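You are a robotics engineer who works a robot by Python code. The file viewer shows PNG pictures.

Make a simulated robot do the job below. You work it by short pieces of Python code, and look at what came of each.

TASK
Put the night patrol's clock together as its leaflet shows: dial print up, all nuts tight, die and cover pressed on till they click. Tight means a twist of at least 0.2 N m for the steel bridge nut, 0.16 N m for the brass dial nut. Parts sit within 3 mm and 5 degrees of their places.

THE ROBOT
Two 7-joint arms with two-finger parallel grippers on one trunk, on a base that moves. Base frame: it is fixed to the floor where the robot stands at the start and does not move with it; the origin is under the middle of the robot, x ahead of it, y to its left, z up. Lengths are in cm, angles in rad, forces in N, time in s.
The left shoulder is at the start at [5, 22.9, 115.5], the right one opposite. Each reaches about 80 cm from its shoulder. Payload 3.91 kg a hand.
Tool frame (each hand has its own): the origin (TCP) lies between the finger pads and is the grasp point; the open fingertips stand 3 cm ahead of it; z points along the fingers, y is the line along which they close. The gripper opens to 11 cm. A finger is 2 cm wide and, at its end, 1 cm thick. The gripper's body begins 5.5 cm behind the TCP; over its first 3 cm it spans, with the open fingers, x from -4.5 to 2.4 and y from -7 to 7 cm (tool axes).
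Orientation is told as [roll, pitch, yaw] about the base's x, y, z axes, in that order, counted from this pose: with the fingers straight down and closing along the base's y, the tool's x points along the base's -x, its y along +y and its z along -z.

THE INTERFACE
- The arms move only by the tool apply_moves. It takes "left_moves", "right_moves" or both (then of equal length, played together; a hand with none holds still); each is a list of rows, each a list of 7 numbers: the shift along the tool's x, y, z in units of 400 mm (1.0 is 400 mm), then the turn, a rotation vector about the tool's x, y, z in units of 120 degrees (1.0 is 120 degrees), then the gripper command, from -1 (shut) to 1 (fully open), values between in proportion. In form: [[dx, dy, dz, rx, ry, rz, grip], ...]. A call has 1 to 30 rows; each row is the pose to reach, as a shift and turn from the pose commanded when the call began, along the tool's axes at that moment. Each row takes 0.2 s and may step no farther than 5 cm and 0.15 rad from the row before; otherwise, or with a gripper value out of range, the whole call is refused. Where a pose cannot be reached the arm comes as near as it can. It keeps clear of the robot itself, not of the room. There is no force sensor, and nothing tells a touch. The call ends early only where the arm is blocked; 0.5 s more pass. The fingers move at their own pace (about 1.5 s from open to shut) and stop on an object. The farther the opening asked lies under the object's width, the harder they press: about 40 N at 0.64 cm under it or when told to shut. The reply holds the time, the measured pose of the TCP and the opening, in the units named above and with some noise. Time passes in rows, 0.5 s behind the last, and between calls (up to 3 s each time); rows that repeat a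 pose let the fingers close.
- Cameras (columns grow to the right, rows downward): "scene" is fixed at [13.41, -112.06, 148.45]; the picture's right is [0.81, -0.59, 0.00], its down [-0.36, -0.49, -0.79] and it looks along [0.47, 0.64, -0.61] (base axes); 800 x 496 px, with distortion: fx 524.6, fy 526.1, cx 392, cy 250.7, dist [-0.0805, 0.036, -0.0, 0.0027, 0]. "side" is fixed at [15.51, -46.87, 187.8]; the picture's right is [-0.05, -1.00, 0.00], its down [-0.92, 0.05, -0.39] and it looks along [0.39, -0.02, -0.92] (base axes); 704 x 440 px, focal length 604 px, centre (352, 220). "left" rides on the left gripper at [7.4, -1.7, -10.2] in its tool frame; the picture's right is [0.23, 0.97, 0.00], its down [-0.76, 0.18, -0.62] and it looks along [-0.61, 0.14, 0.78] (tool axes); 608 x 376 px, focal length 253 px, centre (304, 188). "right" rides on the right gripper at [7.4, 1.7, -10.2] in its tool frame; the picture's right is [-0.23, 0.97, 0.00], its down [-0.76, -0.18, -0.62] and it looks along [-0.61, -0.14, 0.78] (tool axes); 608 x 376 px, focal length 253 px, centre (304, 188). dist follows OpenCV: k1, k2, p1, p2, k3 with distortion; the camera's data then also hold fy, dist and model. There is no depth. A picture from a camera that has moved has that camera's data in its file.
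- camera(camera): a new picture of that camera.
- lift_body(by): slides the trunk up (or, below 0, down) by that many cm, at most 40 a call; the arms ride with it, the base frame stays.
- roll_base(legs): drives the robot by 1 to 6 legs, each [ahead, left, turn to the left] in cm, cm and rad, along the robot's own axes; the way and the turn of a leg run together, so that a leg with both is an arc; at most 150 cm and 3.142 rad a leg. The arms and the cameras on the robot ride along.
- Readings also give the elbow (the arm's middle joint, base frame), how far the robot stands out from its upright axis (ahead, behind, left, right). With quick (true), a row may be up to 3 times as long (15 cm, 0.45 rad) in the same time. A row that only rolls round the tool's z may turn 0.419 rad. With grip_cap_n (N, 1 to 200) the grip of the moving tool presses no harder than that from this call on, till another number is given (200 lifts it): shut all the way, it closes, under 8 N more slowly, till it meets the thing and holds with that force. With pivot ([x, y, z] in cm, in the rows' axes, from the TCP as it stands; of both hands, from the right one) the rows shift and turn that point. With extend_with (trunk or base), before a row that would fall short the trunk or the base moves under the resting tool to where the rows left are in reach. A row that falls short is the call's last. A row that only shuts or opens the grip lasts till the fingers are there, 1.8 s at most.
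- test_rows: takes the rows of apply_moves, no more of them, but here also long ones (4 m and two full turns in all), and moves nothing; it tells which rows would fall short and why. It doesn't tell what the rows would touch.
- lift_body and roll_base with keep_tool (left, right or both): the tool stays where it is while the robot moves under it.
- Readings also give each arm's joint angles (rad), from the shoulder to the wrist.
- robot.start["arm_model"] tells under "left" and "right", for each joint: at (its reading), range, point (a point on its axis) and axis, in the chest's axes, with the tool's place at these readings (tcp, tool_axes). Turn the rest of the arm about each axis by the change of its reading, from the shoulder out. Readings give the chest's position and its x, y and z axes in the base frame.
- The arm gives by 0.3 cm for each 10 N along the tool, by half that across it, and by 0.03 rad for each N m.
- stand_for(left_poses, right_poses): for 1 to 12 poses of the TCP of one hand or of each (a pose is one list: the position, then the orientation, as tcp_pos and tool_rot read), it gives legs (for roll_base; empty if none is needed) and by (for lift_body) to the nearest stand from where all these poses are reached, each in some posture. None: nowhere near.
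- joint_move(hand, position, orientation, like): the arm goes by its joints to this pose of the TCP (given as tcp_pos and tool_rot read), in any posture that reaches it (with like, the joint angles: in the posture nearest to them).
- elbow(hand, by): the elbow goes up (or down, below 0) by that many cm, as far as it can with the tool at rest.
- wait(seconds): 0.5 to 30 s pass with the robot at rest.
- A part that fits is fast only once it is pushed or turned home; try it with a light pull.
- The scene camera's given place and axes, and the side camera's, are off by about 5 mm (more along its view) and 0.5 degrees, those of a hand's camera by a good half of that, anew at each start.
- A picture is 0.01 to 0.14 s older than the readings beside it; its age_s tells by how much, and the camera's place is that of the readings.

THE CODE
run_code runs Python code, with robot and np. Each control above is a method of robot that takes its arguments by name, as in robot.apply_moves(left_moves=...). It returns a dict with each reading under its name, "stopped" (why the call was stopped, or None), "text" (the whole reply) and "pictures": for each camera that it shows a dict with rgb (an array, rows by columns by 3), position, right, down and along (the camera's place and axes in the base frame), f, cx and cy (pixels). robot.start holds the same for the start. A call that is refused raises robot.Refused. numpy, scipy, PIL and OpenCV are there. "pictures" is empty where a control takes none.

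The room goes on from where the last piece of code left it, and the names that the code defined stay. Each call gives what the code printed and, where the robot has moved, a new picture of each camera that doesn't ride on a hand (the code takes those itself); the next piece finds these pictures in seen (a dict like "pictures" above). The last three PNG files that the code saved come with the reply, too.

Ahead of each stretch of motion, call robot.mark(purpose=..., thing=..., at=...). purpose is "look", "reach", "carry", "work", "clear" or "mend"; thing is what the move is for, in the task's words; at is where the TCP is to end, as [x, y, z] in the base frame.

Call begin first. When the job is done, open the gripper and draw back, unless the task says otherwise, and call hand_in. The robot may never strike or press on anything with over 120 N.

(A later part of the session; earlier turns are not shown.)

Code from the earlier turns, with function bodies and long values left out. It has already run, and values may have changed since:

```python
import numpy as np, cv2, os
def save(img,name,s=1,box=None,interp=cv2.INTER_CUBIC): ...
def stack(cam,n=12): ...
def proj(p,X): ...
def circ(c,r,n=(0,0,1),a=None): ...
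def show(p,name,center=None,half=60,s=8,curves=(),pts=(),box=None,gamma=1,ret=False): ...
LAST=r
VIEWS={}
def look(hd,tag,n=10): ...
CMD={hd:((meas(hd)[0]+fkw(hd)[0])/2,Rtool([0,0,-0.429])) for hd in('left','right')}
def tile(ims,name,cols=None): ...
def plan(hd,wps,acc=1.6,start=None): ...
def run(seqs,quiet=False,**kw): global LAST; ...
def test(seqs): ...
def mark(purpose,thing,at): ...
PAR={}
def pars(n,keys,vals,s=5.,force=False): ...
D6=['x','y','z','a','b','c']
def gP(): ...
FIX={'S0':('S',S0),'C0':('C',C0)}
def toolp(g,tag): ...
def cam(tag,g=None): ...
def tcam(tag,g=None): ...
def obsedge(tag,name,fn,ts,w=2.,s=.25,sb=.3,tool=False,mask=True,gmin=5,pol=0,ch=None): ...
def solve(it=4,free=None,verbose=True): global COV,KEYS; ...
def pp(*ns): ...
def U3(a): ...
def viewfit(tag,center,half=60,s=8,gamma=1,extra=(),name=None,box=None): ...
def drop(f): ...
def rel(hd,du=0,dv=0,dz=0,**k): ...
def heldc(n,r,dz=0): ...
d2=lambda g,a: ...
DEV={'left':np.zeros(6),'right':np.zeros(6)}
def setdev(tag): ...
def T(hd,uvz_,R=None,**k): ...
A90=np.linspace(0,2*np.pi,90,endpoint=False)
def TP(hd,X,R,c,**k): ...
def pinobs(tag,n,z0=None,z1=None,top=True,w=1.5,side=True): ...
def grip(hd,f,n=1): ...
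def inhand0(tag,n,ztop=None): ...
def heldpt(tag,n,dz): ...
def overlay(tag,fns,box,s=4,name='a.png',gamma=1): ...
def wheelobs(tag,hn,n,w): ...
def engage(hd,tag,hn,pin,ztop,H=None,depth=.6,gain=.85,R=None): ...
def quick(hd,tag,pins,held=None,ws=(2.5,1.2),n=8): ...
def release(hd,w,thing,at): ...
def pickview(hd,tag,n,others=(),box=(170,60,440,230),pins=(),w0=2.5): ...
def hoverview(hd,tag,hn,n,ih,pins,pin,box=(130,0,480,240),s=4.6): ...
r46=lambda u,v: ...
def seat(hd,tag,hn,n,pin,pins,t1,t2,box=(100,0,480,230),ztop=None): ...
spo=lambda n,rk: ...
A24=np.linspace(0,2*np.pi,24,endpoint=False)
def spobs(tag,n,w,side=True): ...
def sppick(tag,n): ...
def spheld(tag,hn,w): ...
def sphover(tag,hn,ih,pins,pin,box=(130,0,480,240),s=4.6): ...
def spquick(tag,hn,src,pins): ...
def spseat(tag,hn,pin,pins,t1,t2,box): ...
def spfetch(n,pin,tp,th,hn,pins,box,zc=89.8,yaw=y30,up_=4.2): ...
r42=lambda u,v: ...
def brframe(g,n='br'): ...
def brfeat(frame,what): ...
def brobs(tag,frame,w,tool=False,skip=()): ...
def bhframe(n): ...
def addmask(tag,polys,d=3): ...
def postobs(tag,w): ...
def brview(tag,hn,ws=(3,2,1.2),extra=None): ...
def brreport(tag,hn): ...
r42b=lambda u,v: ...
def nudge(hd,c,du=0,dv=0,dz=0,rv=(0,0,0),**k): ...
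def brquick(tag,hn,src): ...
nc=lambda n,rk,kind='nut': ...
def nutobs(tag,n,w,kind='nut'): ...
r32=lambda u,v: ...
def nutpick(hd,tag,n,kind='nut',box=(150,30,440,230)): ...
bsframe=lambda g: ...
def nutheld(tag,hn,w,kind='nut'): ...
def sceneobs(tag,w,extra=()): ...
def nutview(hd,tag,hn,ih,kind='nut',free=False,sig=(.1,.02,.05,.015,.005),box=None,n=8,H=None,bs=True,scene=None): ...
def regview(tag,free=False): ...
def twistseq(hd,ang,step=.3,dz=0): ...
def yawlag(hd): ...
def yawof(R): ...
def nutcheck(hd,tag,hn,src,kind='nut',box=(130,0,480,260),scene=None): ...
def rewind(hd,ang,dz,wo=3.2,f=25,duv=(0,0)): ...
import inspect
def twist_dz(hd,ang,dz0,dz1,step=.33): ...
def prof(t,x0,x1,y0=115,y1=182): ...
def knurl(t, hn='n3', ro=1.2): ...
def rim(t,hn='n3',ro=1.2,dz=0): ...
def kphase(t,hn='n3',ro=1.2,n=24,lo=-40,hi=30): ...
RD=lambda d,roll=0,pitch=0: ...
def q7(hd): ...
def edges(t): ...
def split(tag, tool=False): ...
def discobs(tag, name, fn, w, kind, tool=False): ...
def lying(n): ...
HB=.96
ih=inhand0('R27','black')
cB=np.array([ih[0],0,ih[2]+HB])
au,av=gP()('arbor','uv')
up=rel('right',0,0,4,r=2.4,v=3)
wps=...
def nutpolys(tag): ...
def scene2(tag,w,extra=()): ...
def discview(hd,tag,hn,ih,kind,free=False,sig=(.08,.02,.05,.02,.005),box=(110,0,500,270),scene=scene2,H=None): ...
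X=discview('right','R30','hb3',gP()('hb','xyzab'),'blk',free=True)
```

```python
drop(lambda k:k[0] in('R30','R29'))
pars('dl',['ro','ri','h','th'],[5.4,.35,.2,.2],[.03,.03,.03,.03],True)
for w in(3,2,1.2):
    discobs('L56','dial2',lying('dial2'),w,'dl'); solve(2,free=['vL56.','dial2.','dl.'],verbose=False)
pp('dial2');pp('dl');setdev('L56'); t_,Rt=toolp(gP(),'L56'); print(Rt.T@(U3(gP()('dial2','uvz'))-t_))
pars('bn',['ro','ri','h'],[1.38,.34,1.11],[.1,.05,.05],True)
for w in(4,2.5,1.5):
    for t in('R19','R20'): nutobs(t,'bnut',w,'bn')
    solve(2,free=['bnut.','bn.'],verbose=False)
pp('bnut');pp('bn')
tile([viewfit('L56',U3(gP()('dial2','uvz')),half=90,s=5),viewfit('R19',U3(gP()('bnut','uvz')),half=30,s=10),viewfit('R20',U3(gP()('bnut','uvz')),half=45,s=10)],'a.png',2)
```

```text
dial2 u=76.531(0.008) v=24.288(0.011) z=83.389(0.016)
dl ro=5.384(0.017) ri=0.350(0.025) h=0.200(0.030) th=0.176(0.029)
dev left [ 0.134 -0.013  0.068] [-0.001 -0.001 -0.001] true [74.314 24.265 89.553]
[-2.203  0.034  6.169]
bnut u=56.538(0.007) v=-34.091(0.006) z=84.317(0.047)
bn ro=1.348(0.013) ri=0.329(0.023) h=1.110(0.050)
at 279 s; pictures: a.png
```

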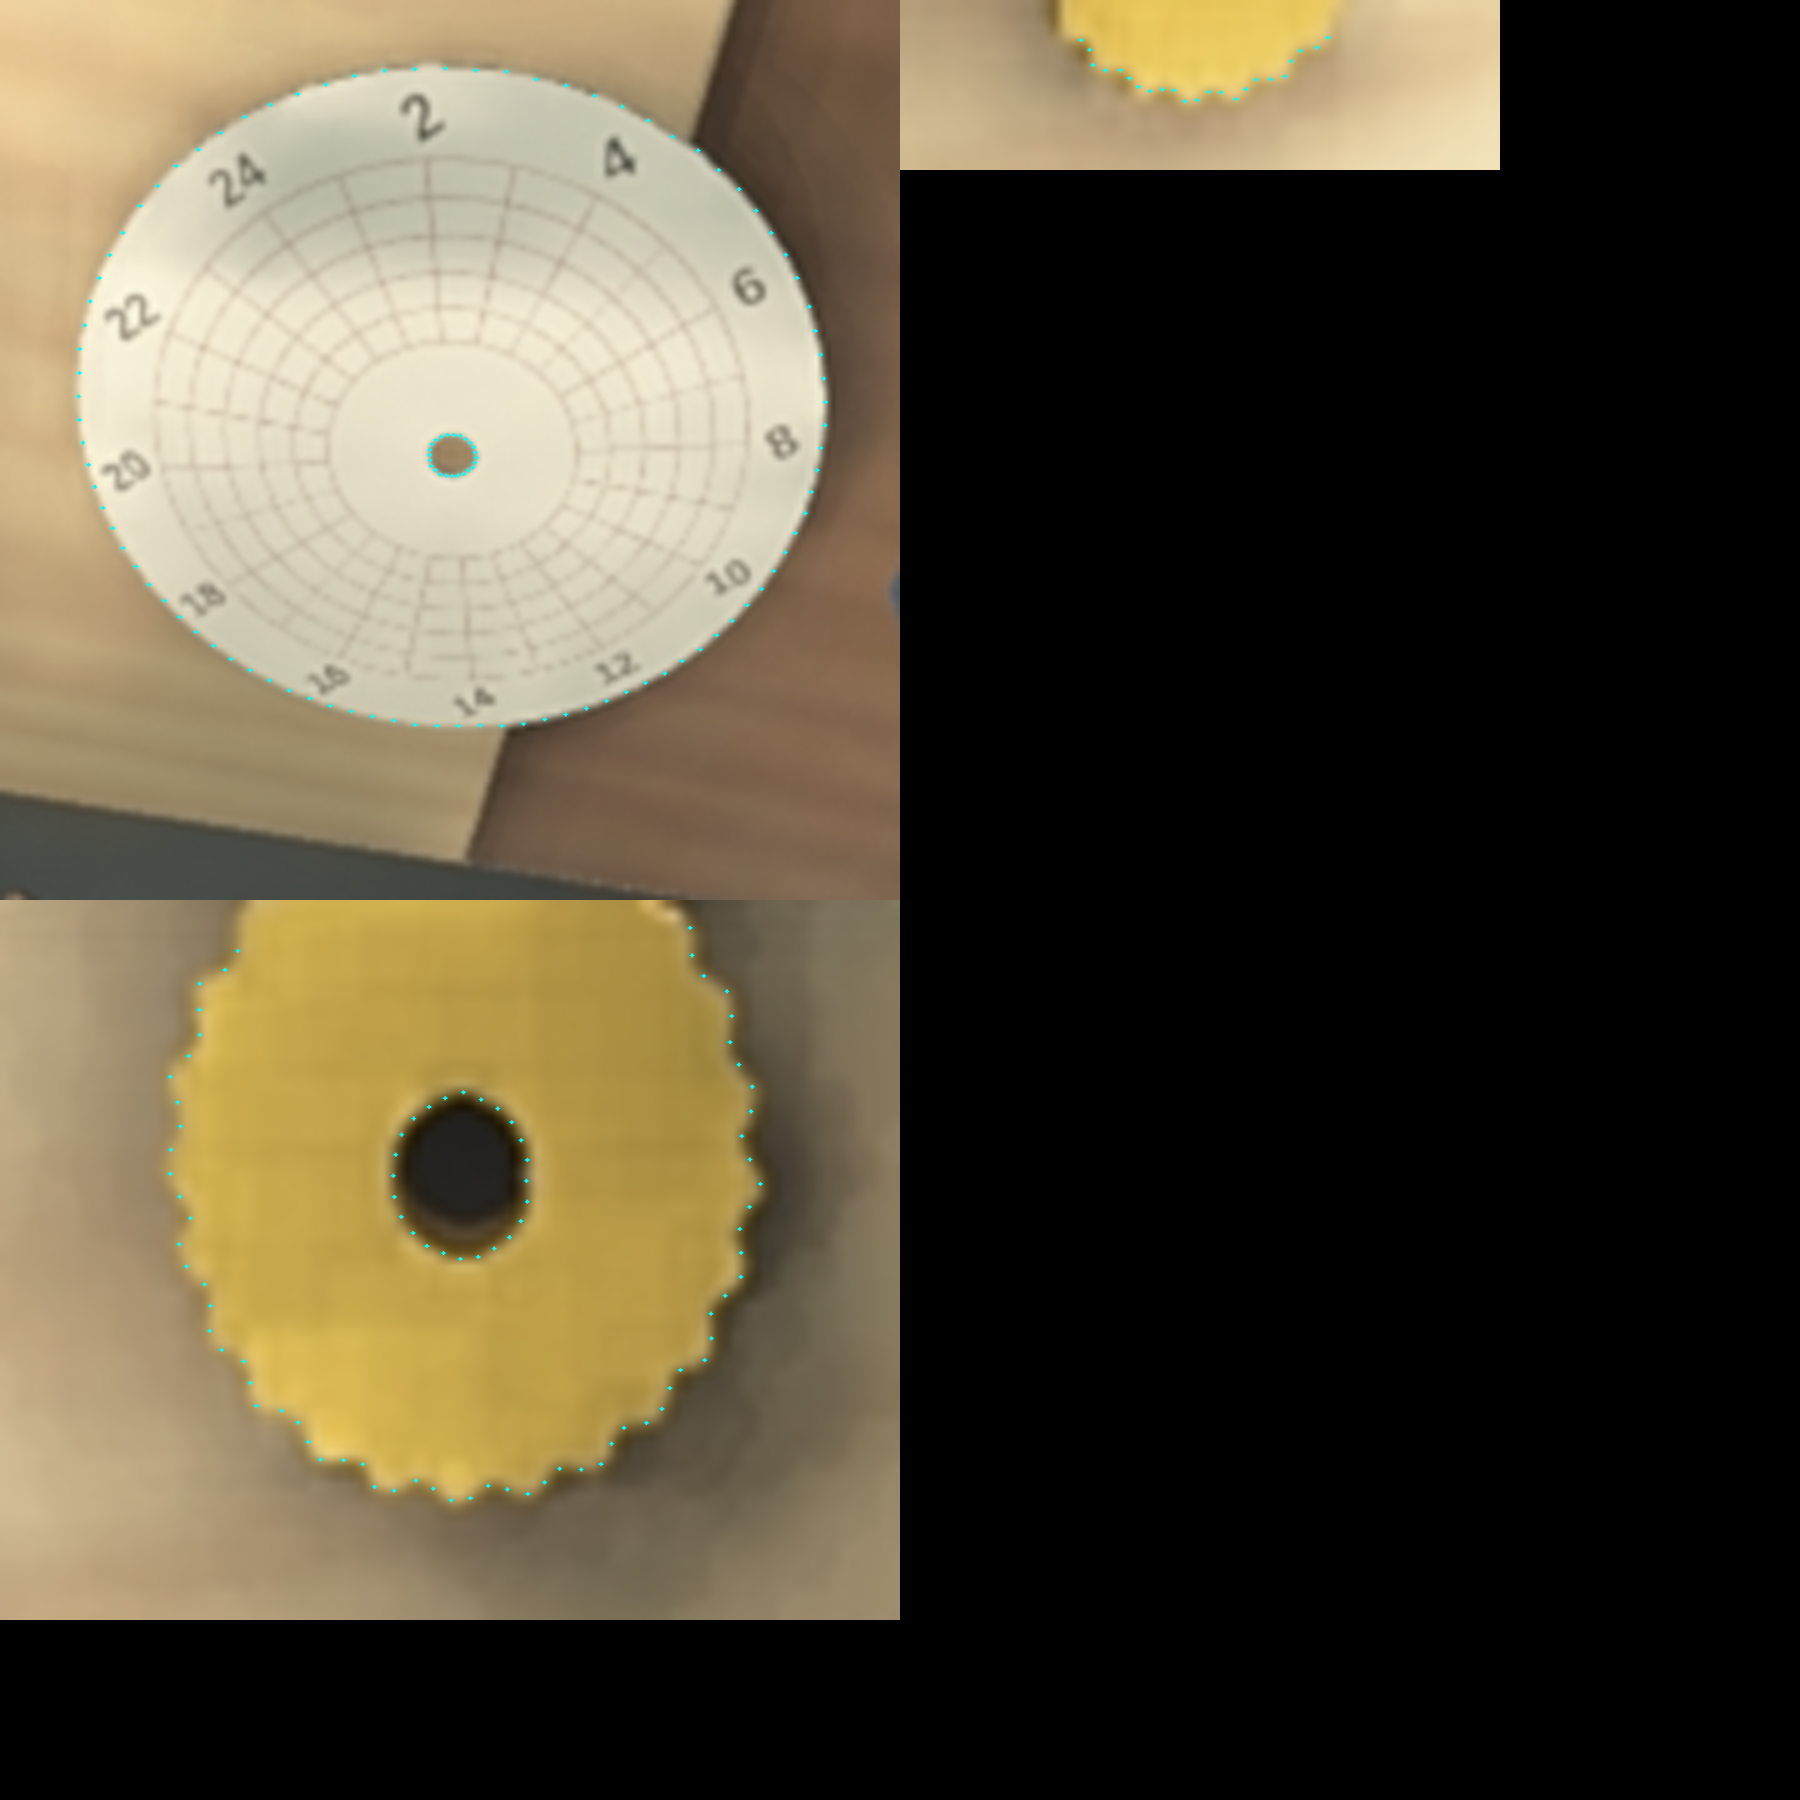

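```python
du,dv=gP()('dial2','uv'); nu,nv=gP()('bnut','uv'); DEV['right']=gP()('oright',D6)
sr=plan('right',[rel('right',0,0,4.6,r=1.6,w=6.6),T('right',(58,-29,95.5),RD(-40),r=4,w=4.3),T('right',(nu,nv,91.5),RD(-30),r=2),T('right',(nu,nv,88.2),RD(-30),v=2)],start=(CMD['right'][0],CMD['right'][1],6.6))
sl=plan('left',[T('left',(du-2.3,dv,86.42),RD(0),v=.6)])
sl=[(CMD['left'][0],CMD['left'][1],11)]*max(0,len(sr)-len(sl))+sl
t=test({'left':sl,'right':sr})
if 'fall short' not in t:
    release('right',6.6,'black disc',U3([nu,nv,88.2]))
    mark('reach','dial',U3([du,dv,86.2]))
    run({'left':sl,'right':sr})
    def diallook(tag):
        look('left',tag); regview(tag)
        for w in(3,2,1.2): discobs(tag,'dial2',lying('dial2'),w,'dl'); solve(2,free=['v'+tag+'.'],verbose=False)
        setdev(tag); t_,Rt=toolp(gP(),tag); c=Rt.T@(U3(gP()('dial2','uvz'))-t_); print(c); viewfit(tag,None,s=4,box=(110,0,500,270),name='a.png'); return c
    c=diallook('L57')
    FIX['S12']=('S',stack('side',10)); show(cam('S12'),'b.png',U3([64.78,-13.7,88]),half=60,s=8)
```

```text
10 rows: every row is in reach
left t 282.0 cmd [74.097 24.301 86.352] meas-cmd [0.11 0.07 0.02] fk-cmd [ 0.12 -0.1  -0.  ] rot [-0.002 -0.003 -0.003] fkrot [-0.004 -0.003  0.001] open 11.0 q [1.684, 1.112, -2.054, 1.679, -1.56, 1.183, -2.588] elb [ 49.  37. 116.] chest z 115.77
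right t 282.0 cmd [ 56.588 -34.08   88.21 ] meas-cmd [-0.18 -0.09 -0.04] fk-cmd [-0.21 -0.19 -0.04] rot [0.003 0.003 0.002] fkrot [0.003 0.004 0.001] open 4.3 q [1.19, 1.136, -1.557, 2.468, -1.925, 1.492, -1.272] elb [ 48. -63. 110.] chest z 115.77
dev left [ 0.081  0.022 -0.004] [-0.002 -0.002 -0.   ] true [74.178 24.323 86.348]
[-2.35  -0.036  2.961]
at 282 s; pictures: scene, side, a.png, b.png
```

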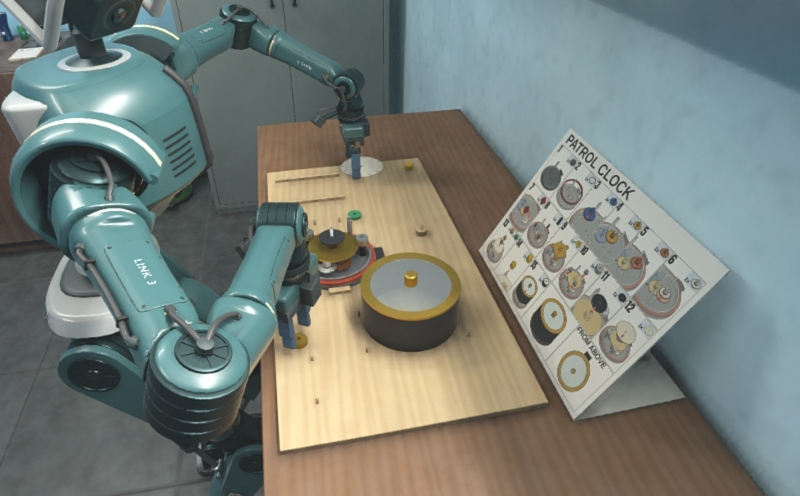

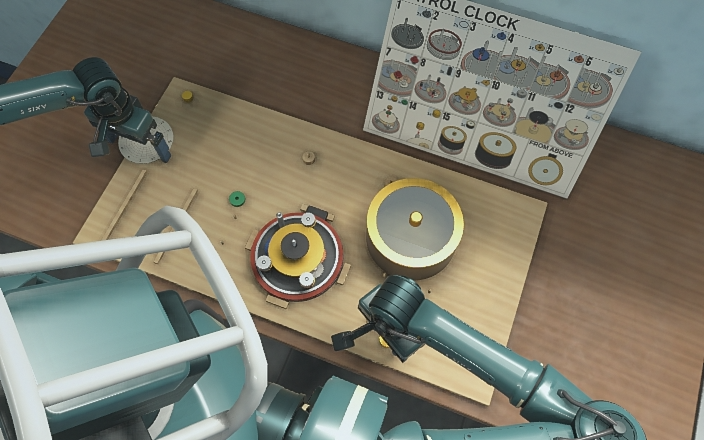

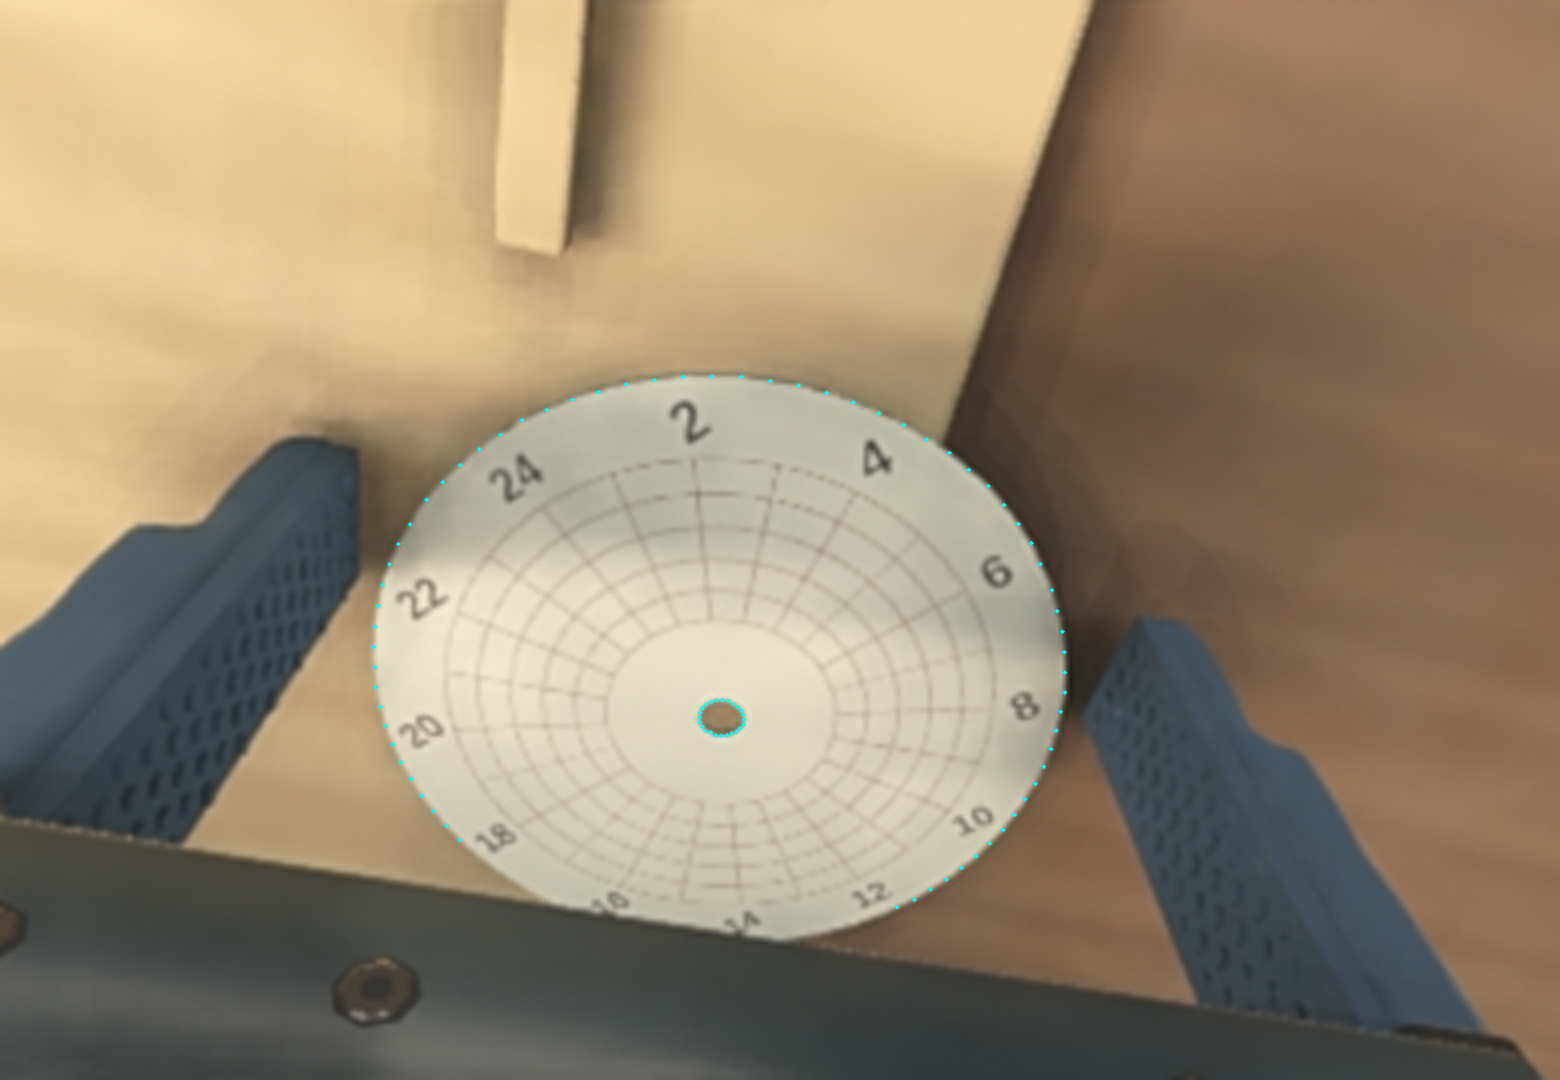

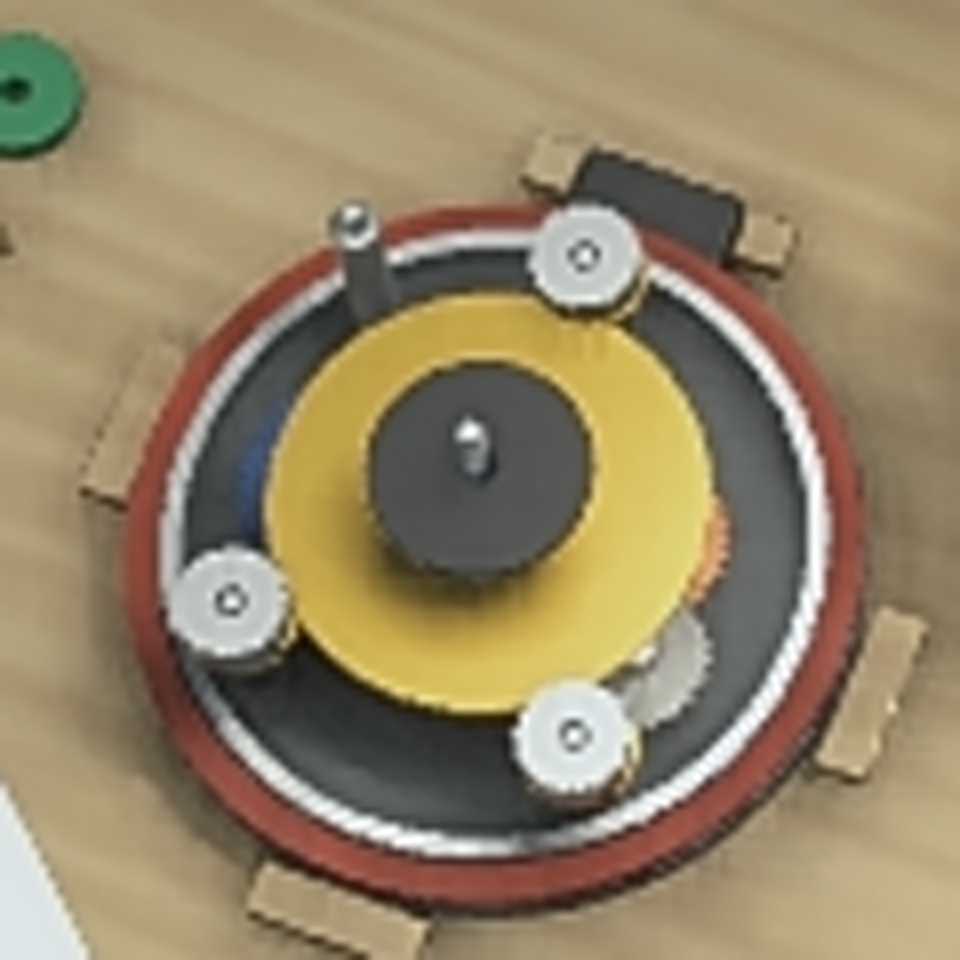

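```python
run({'left':plan('left',[rel('left',2.33,-.035,-.06,v=.6,r=.1),rel('left',2.35,-.035,-.19,v=.3)])})
def diallook(tag):
    look('left',tag); regview(tag); pars('dial3','uvz',gP()('dial2','uvz'),[.2,.2,.01],True)
    for w in(3,2,1.2): discobs(tag,'dial3',lying('dial3'),w,'dl'); solve(2,free=['v'+tag+'.','dial3.'],verbose=False)
    pp('dial3');setdev(tag); t_,Rt=toolp(gP(),tag); c=Rt.T@(U3(gP()('dial3','uvz'))-t_); print(c); viewfit(tag,None,s=4,box=(110,0,500,270),name='a.png'); return c
c=diallook('L58')
```

```text
left t 283.3 cmd [76.447 24.266 86.162] meas-cmd [0.11 0.07 0.16] fk-cmd [ 0.08 -0.08  0.03] rot [-0.005  0.    -0.003] fkrot [-0.005  0.    -0.001] open 11.0 q [1.658, 1.044, -2.033, 1.571, -1.52, 1.183, -2.637] elb [ 51.  36. 116.] chest z 115.78
dial3 u=76.552(0.040) v=24.285(0.039) z=83.390(0.010)
dev left [0.093 0.03  0.054] [-0.003  0.    -0.002] true [76.54  24.296 86.216]
[-0.014 -0.005  2.826]
at 283 s; pictures: scene, side, a.png
```

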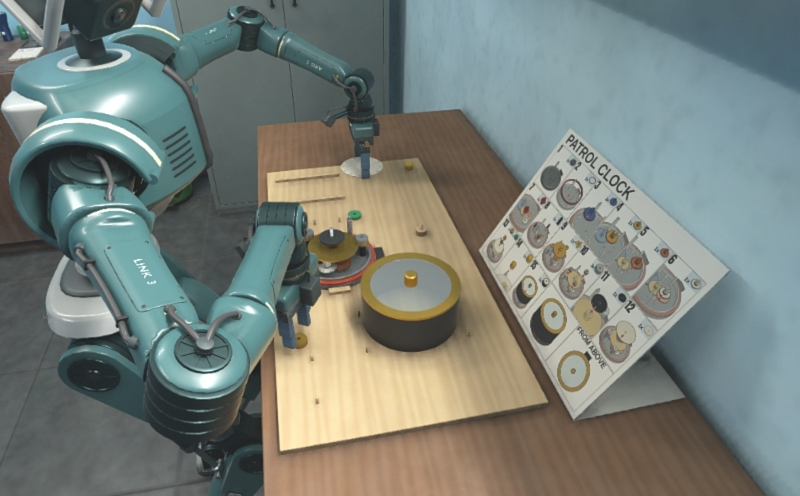

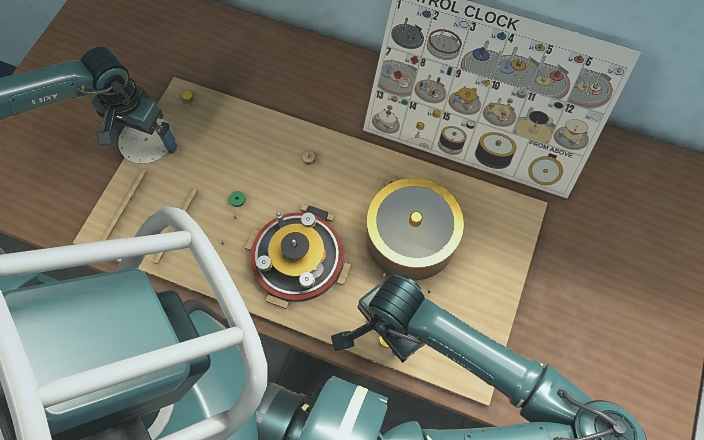

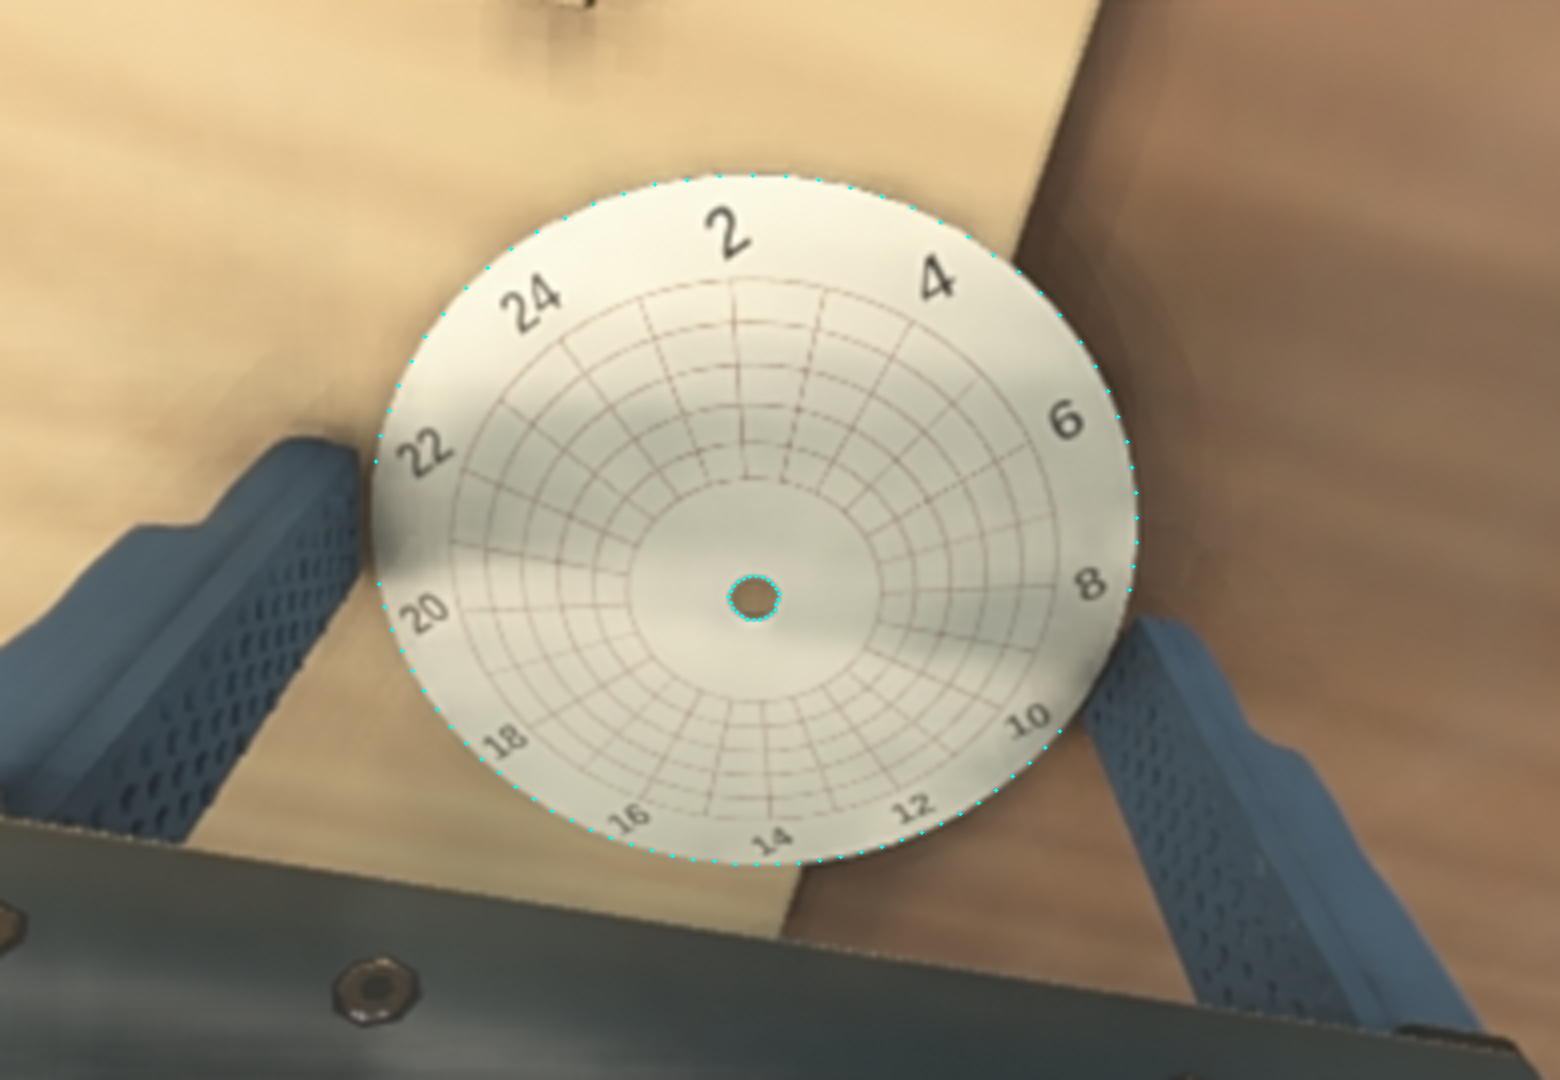

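```python
ih=inhand0('L58','dial3'); cD=np.array([ih[0],0,ih[2]+.2]); print(ih)
grip('left',12)
print(LAST['left_opening'])
au,av=gP()('arbor','uv'); mark('carry','dial',U3([au,av,89.54+cD[2]]))
up=rel('left',0,0,4,r=2.8,v=1.6)
DEV['left']=gP()('oleft',D6)+np.r_[U3([.05,0,0]),0,0,0]
wps=[up,TP('left',(71,6,93.2),RD(0),cD,r=5,v=3.5),TP('left',(au+.4,av+1.4,93.4),RD(0),cD,r=1.2,v=3.5),TP('left',(au,av,91.54+.55),RD(0),cD,v=1.2)]
run({'left':plan('left',wps,acc=1.)})
look('left','L59'); save(VIEWS['L59'],'b.png',3)
```

```text
[-0.014  0.     2.826 -0.001  0.   ]
left t 284.3 cmd [76.447 24.266 86.162] meas-cmd [0.14 0.01 0.03] fk-cmd [ 0.26 -0.14  0.06] rot [-0.003 -0.    -0.003] fkrot [-0.004 -0.002  0.   ] open 10.5 q [1.658, 1.04, -2.032, 1.567, -1.52, 1.183, -2.635] elb [ 52.  36. 116.] chest z 115.77
10.5
left t 288.3 cmd [ 64.651 -13.704  95.101] meas-cmd [0.29 0.05 0.04] fk-cmd [ 0.32 -0.07  0.27] rot [ 0.003 -0.003  0.   ] fkrot [ 0.002 -0.002  0.002] open 10.48 q [1.805, 0.223, -1.843, 1.887, -1.417, 1.297, -1.529] elb [ 64.  15. 122.] chest z 115.63
at 288 s; pictures: scene, side, b.png
```

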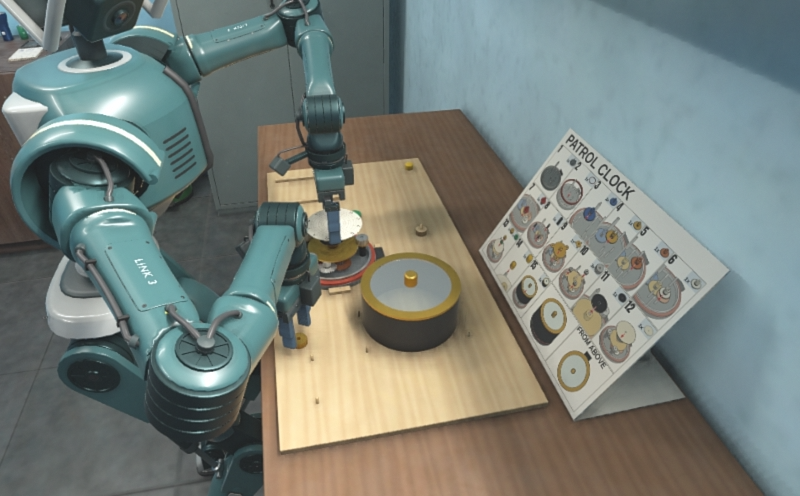

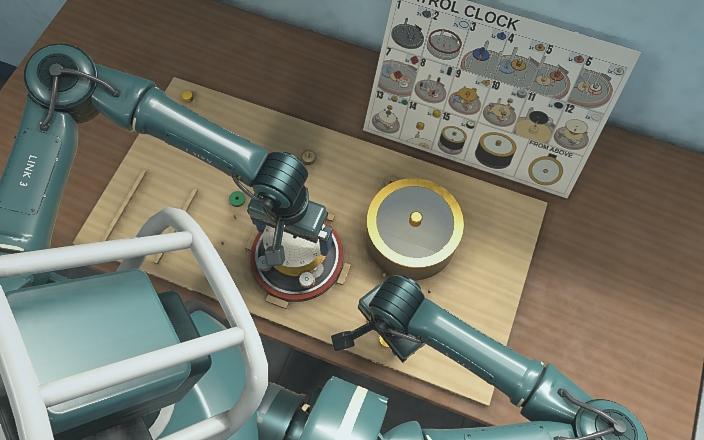

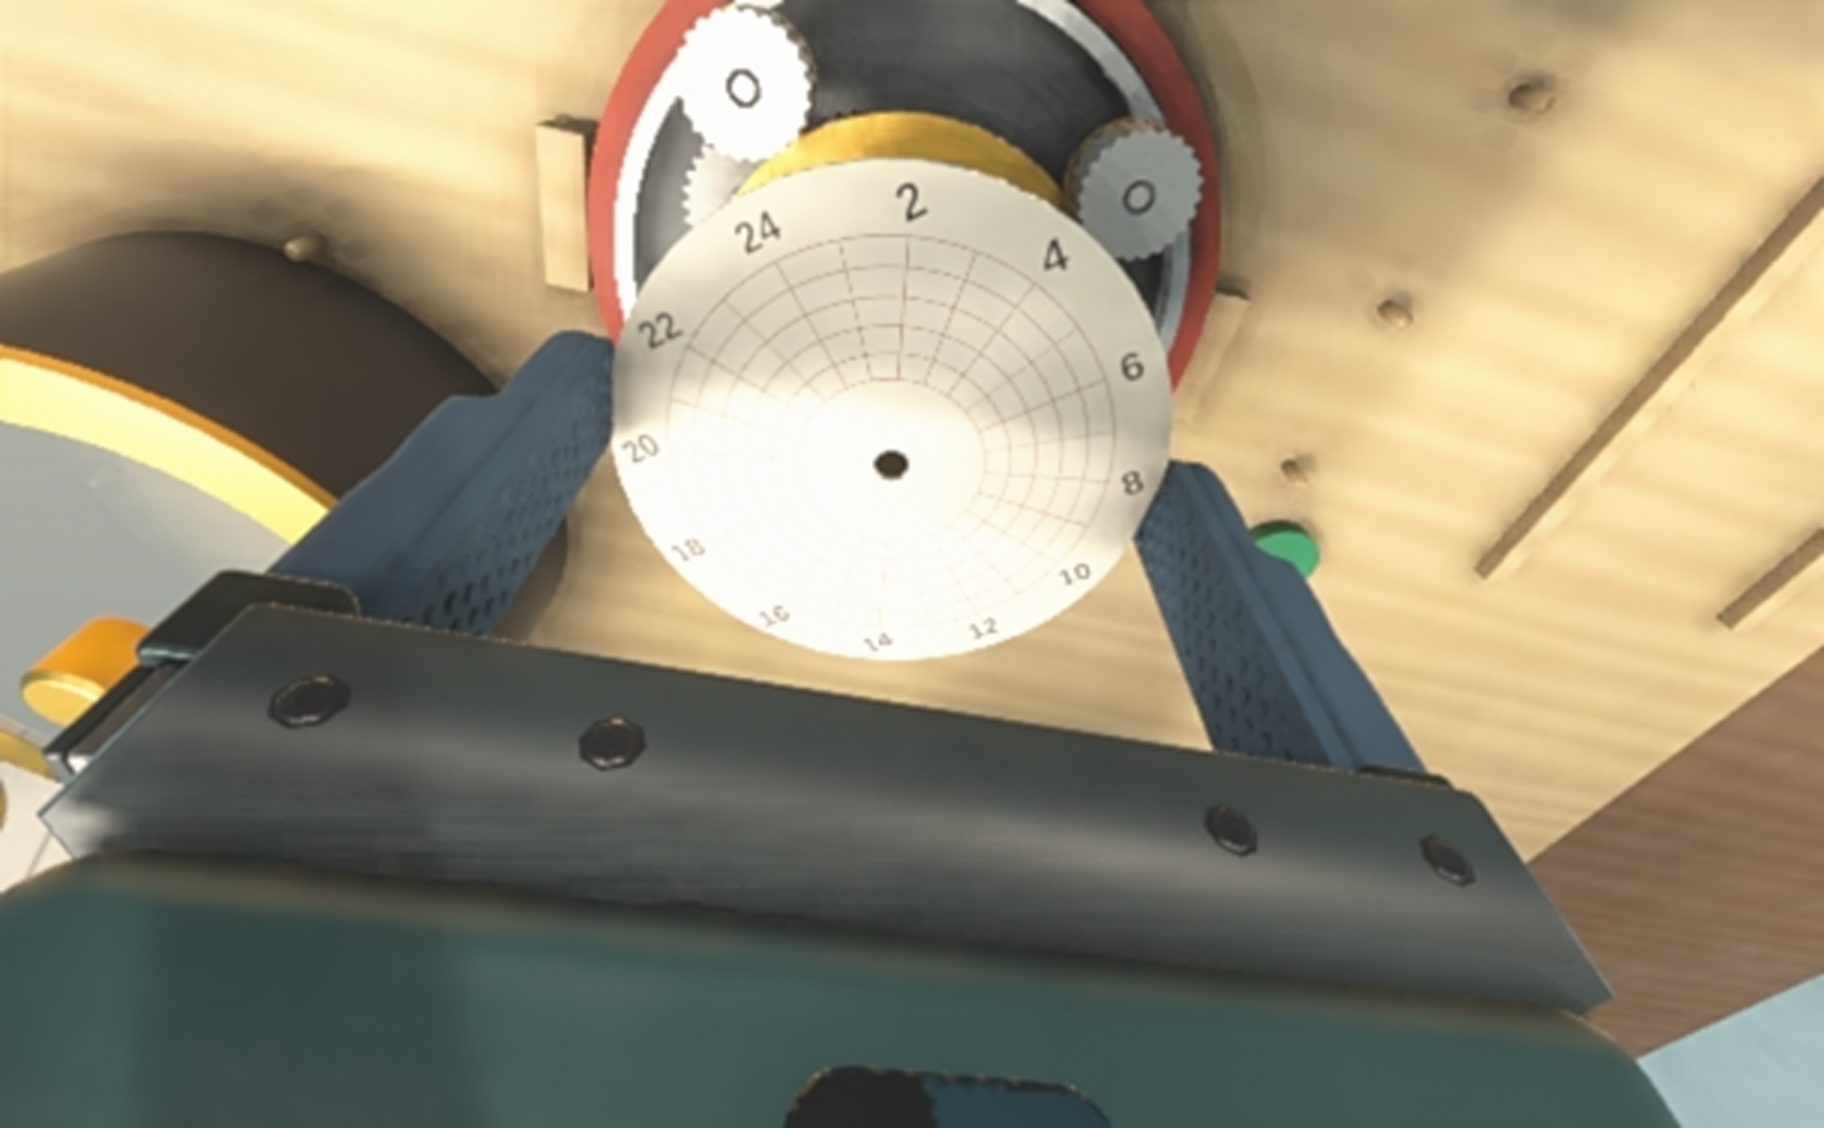

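```python
def dialview(tag,hn,ih,free=False,new=True):
    if new: look('left',tag,8)
    regview(tag,free); pars(hn,'xyzab',ih,[.3,.05,.2,.1,.02],True)
    for w in(6,4,2,1.2):
        discobs(tag,'held',lambda r,dz:heldc(hn,r,dz),w,'dl',True); solve(2,free=[hn+'.'],verbose=False)
    for w in(3,2,1.2):
        scene2(tag,w,[proj(tcam(tag),np.r_[heldc(hn,5.42)(gP(),A90),heldc(hn,5.42,.2)(gP(),A90)])])
        obsedge(tag,'gasko',lambda g,a:circ(U3([*g('clk','uv'),84.58]),8.38,(0,0,1),a),A90,0.01)
        solve(2,free=['v'+tag+'.',hn+'.'],verbose=False)
    pp(hn);setdev(tag);X=heldpt(tag,hn,.2)[1];print('bottom',X,'arbor',gP()('arbor','uv'))
    overlay(tag,(heldc(hn,5.39),heldc(hn,.35,.2)),(110,0,500,270),4); return X
X=dialview('L59','hd',[-.35,0,2.82,0,0],new=False)
```

```text
hd x=-0.409(0.015) y=-0.006(0.008) z=2.845(0.032) a=-0.003(0.005) b=-0.003(0.004)
dev left [ 0.184 -0.046  0.169] [ 0.002 -0.002  0.   ] true [ 64.835 -13.75   95.27 ]
bottom [ 65.248 -13.75   92.225] arbor [ 64.766 -13.693]
at 288 s; pictures: a.png
```

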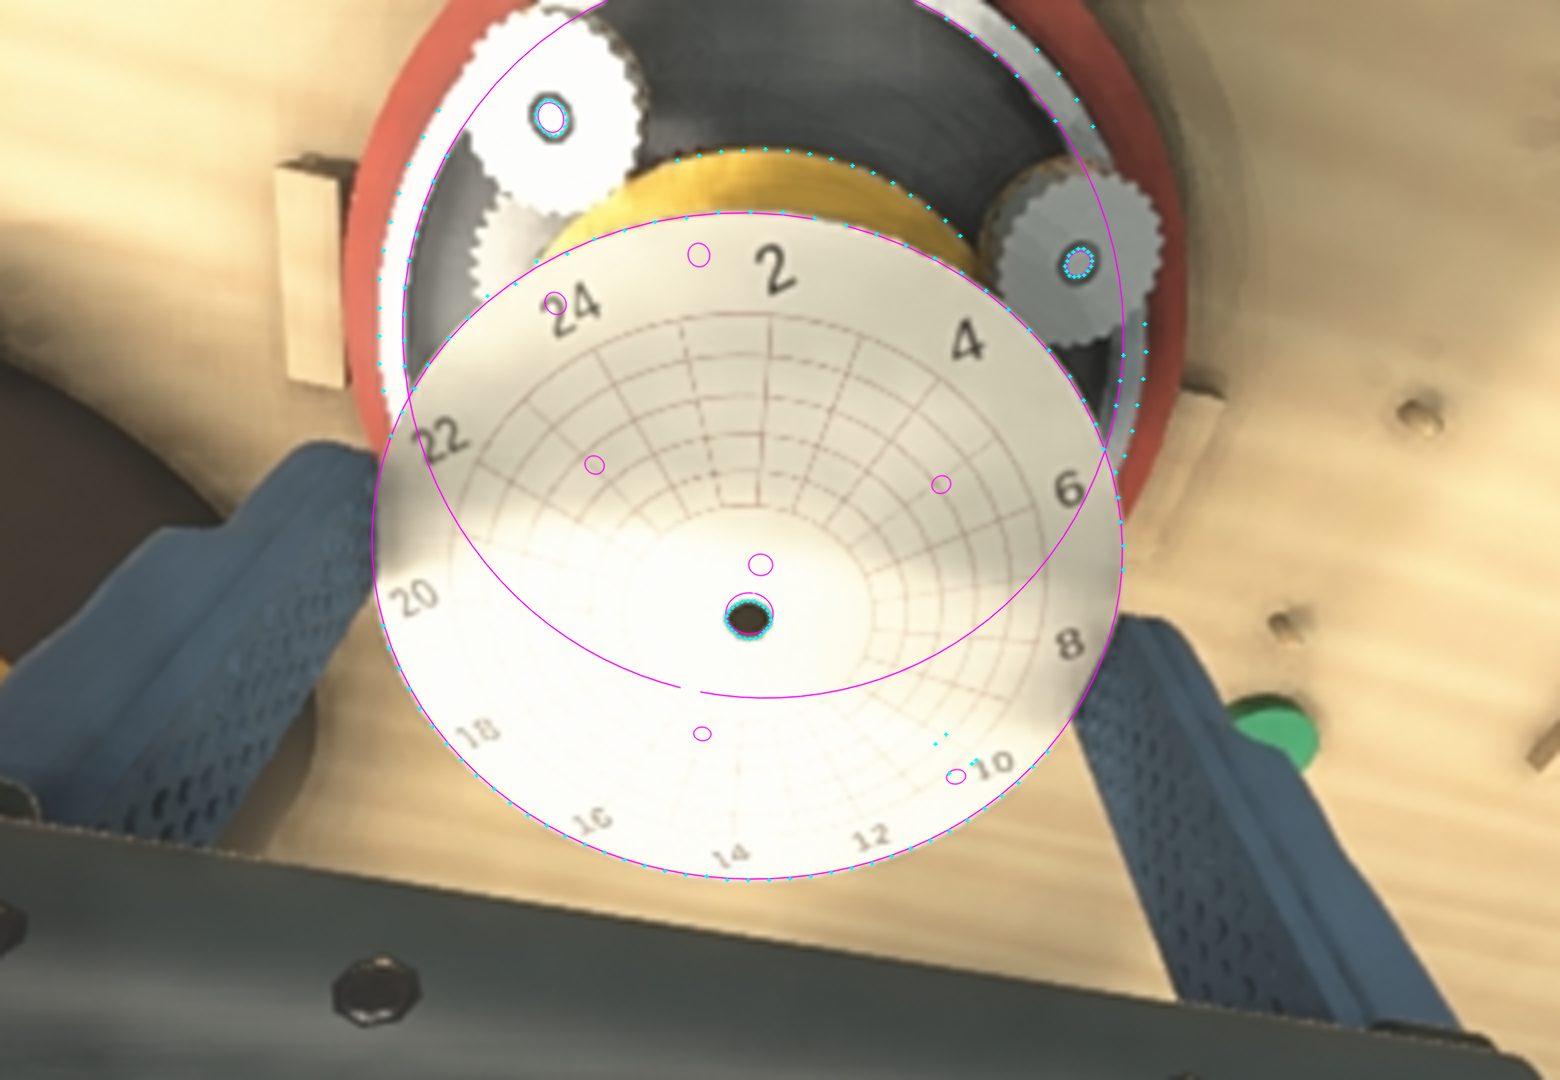

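```python
drop(lambda k:k[0]=='L59')
e=gP()('arbor','uv')-X[:2]
run({'left':plan('left',[rel('left',e[0]*.95,e[1]*.9,91.78-X[2],v=.4)])})
X=dialview('L60','hd2',gP()('hd','xyzab'))
```

```text
left t 289.0 cmd [ 64.193 -13.652  94.655] meas-cmd [ 0.11 -0.11  0.04] fk-cmd [ 0.22 -0.12  0.07] rot [ 0.003 -0.003  0.   ] fkrot [ 0.002 -0.001  0.002] open 10.48 q [1.796, 0.22, -1.852, 1.904, -1.433, 1.286, -1.508] elb [ 64.  15. 122.] chest z 115.62
hd2 x=-0.407(0.015) y=0.006(0.007) z=2.871(0.031) a=-0.007(0.004) b=-0.005(0.004)
dev left [ 0.079 -0.137  0.036] [ 0.002 -0.001  0.   ] true [ 64.272 -13.789  94.691]
bottom [ 64.683 -13.779  91.62 ] arbor [ 64.766 -13.693]
at 289 s; pictures: scene, side, a.png
```

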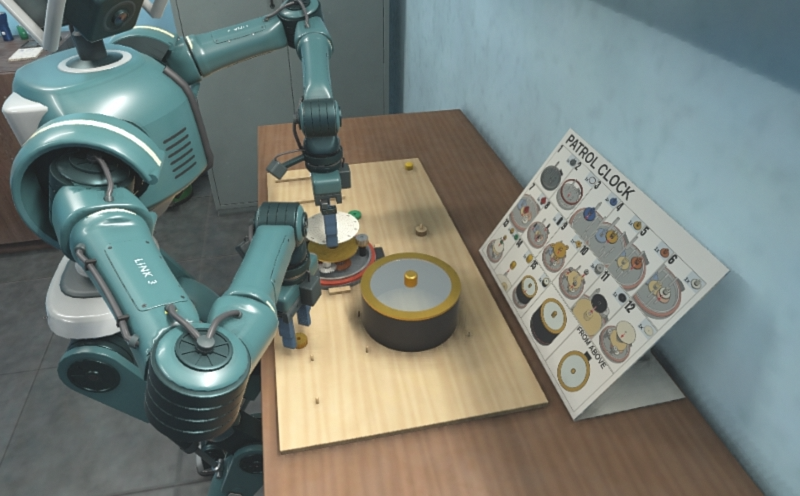

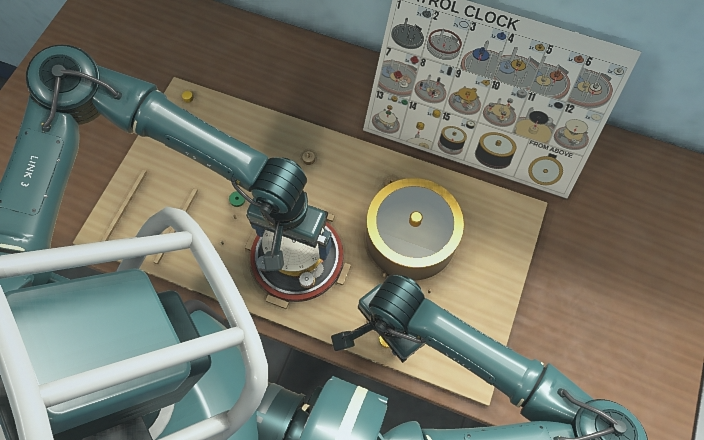

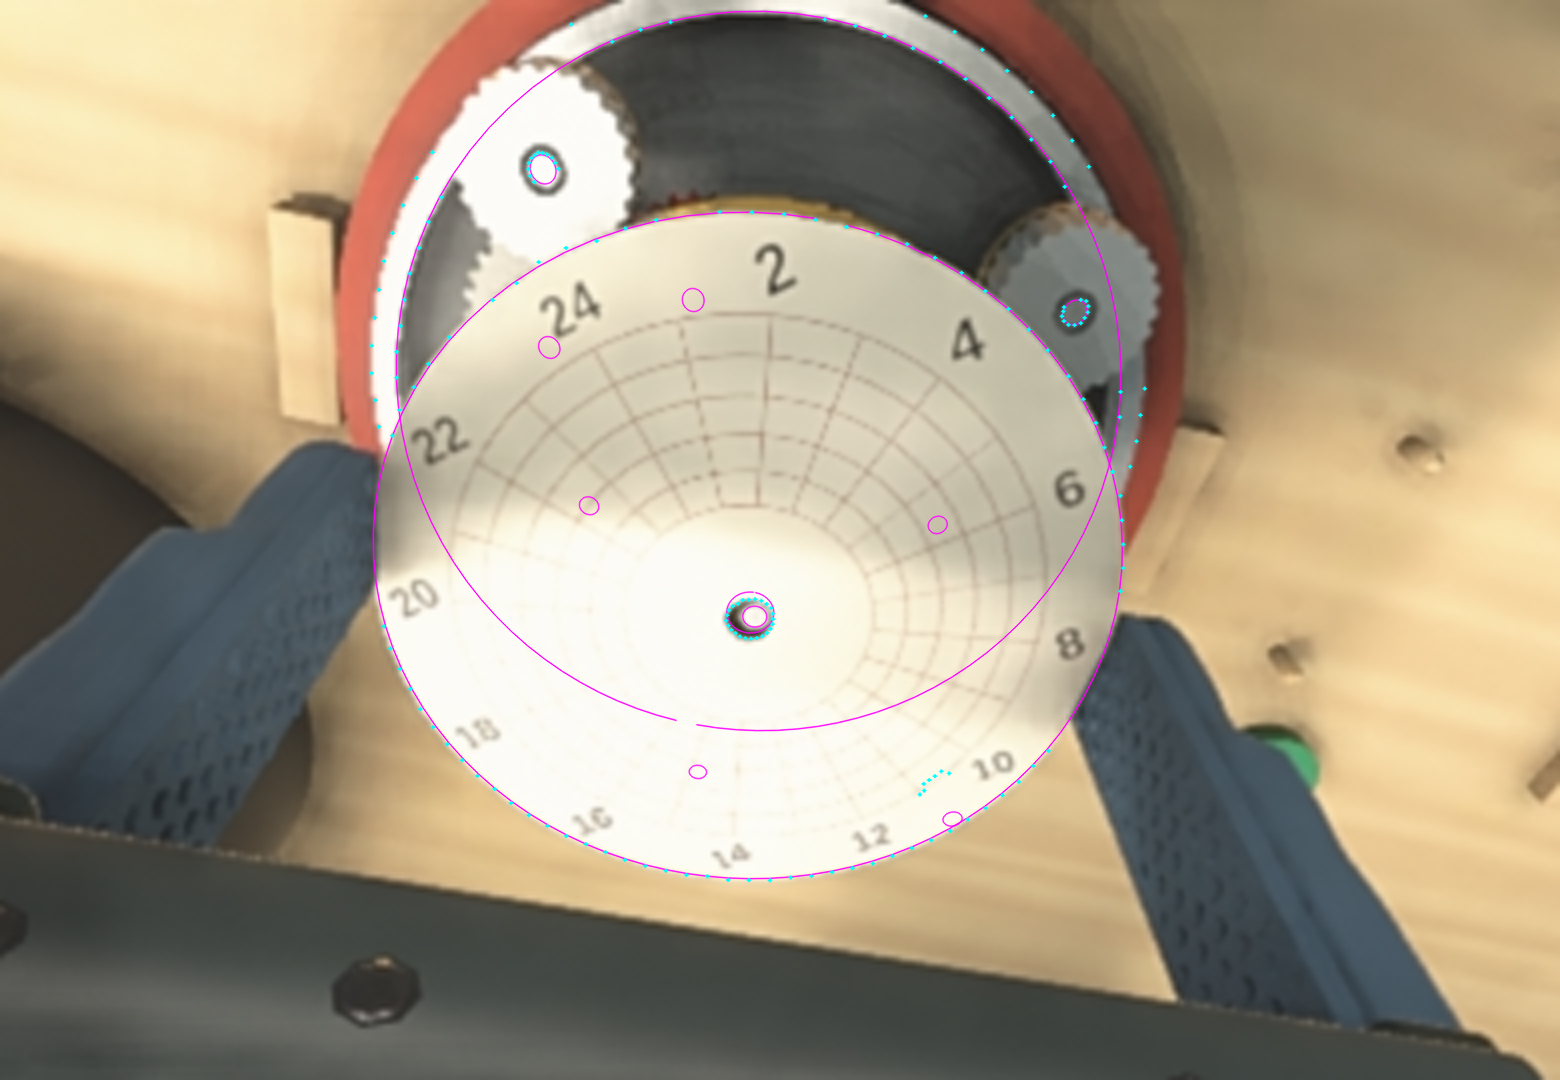

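```python
drop(lambda k:k[0]=='L60')
run({'left':plan('left',[rel('left',.07,.08,-.04,v=.15,r=0),rel('left',.07,.08,-.75,v=.3)])})
X=dialview('L61','hd3',gP()('hd','xyzab'))
```

```text
left t 290.1 cmd [ 64.263 -13.572  93.905] meas-cmd [0.02 0.02 0.02] fk-cmd [ 0.22  0.02 -0.05] rot [ 0.004 -0.001  0.   ] fkrot [0.005 0.001 0.002] open 10.48 q [1.78, 0.222, -1.866, 1.902, -1.45, 1.276, -1.51] elb [ 64.  15. 122.] chest z 115.63
hd3 x=-0.400(0.015) y=-0.018(0.007) z=2.803(0.032) a=0.002(0.004) b=0.000(0.004)
dev left [ 0.127 -0.035 -0.035] [ 0.003 -0.     0.001] true [ 64.39  -13.608  93.87 ]
bottom [ 64.789 -13.619  90.867] arbor [ 64.766 -13.693]
at 290 s; pictures: scene, side, a.png
```

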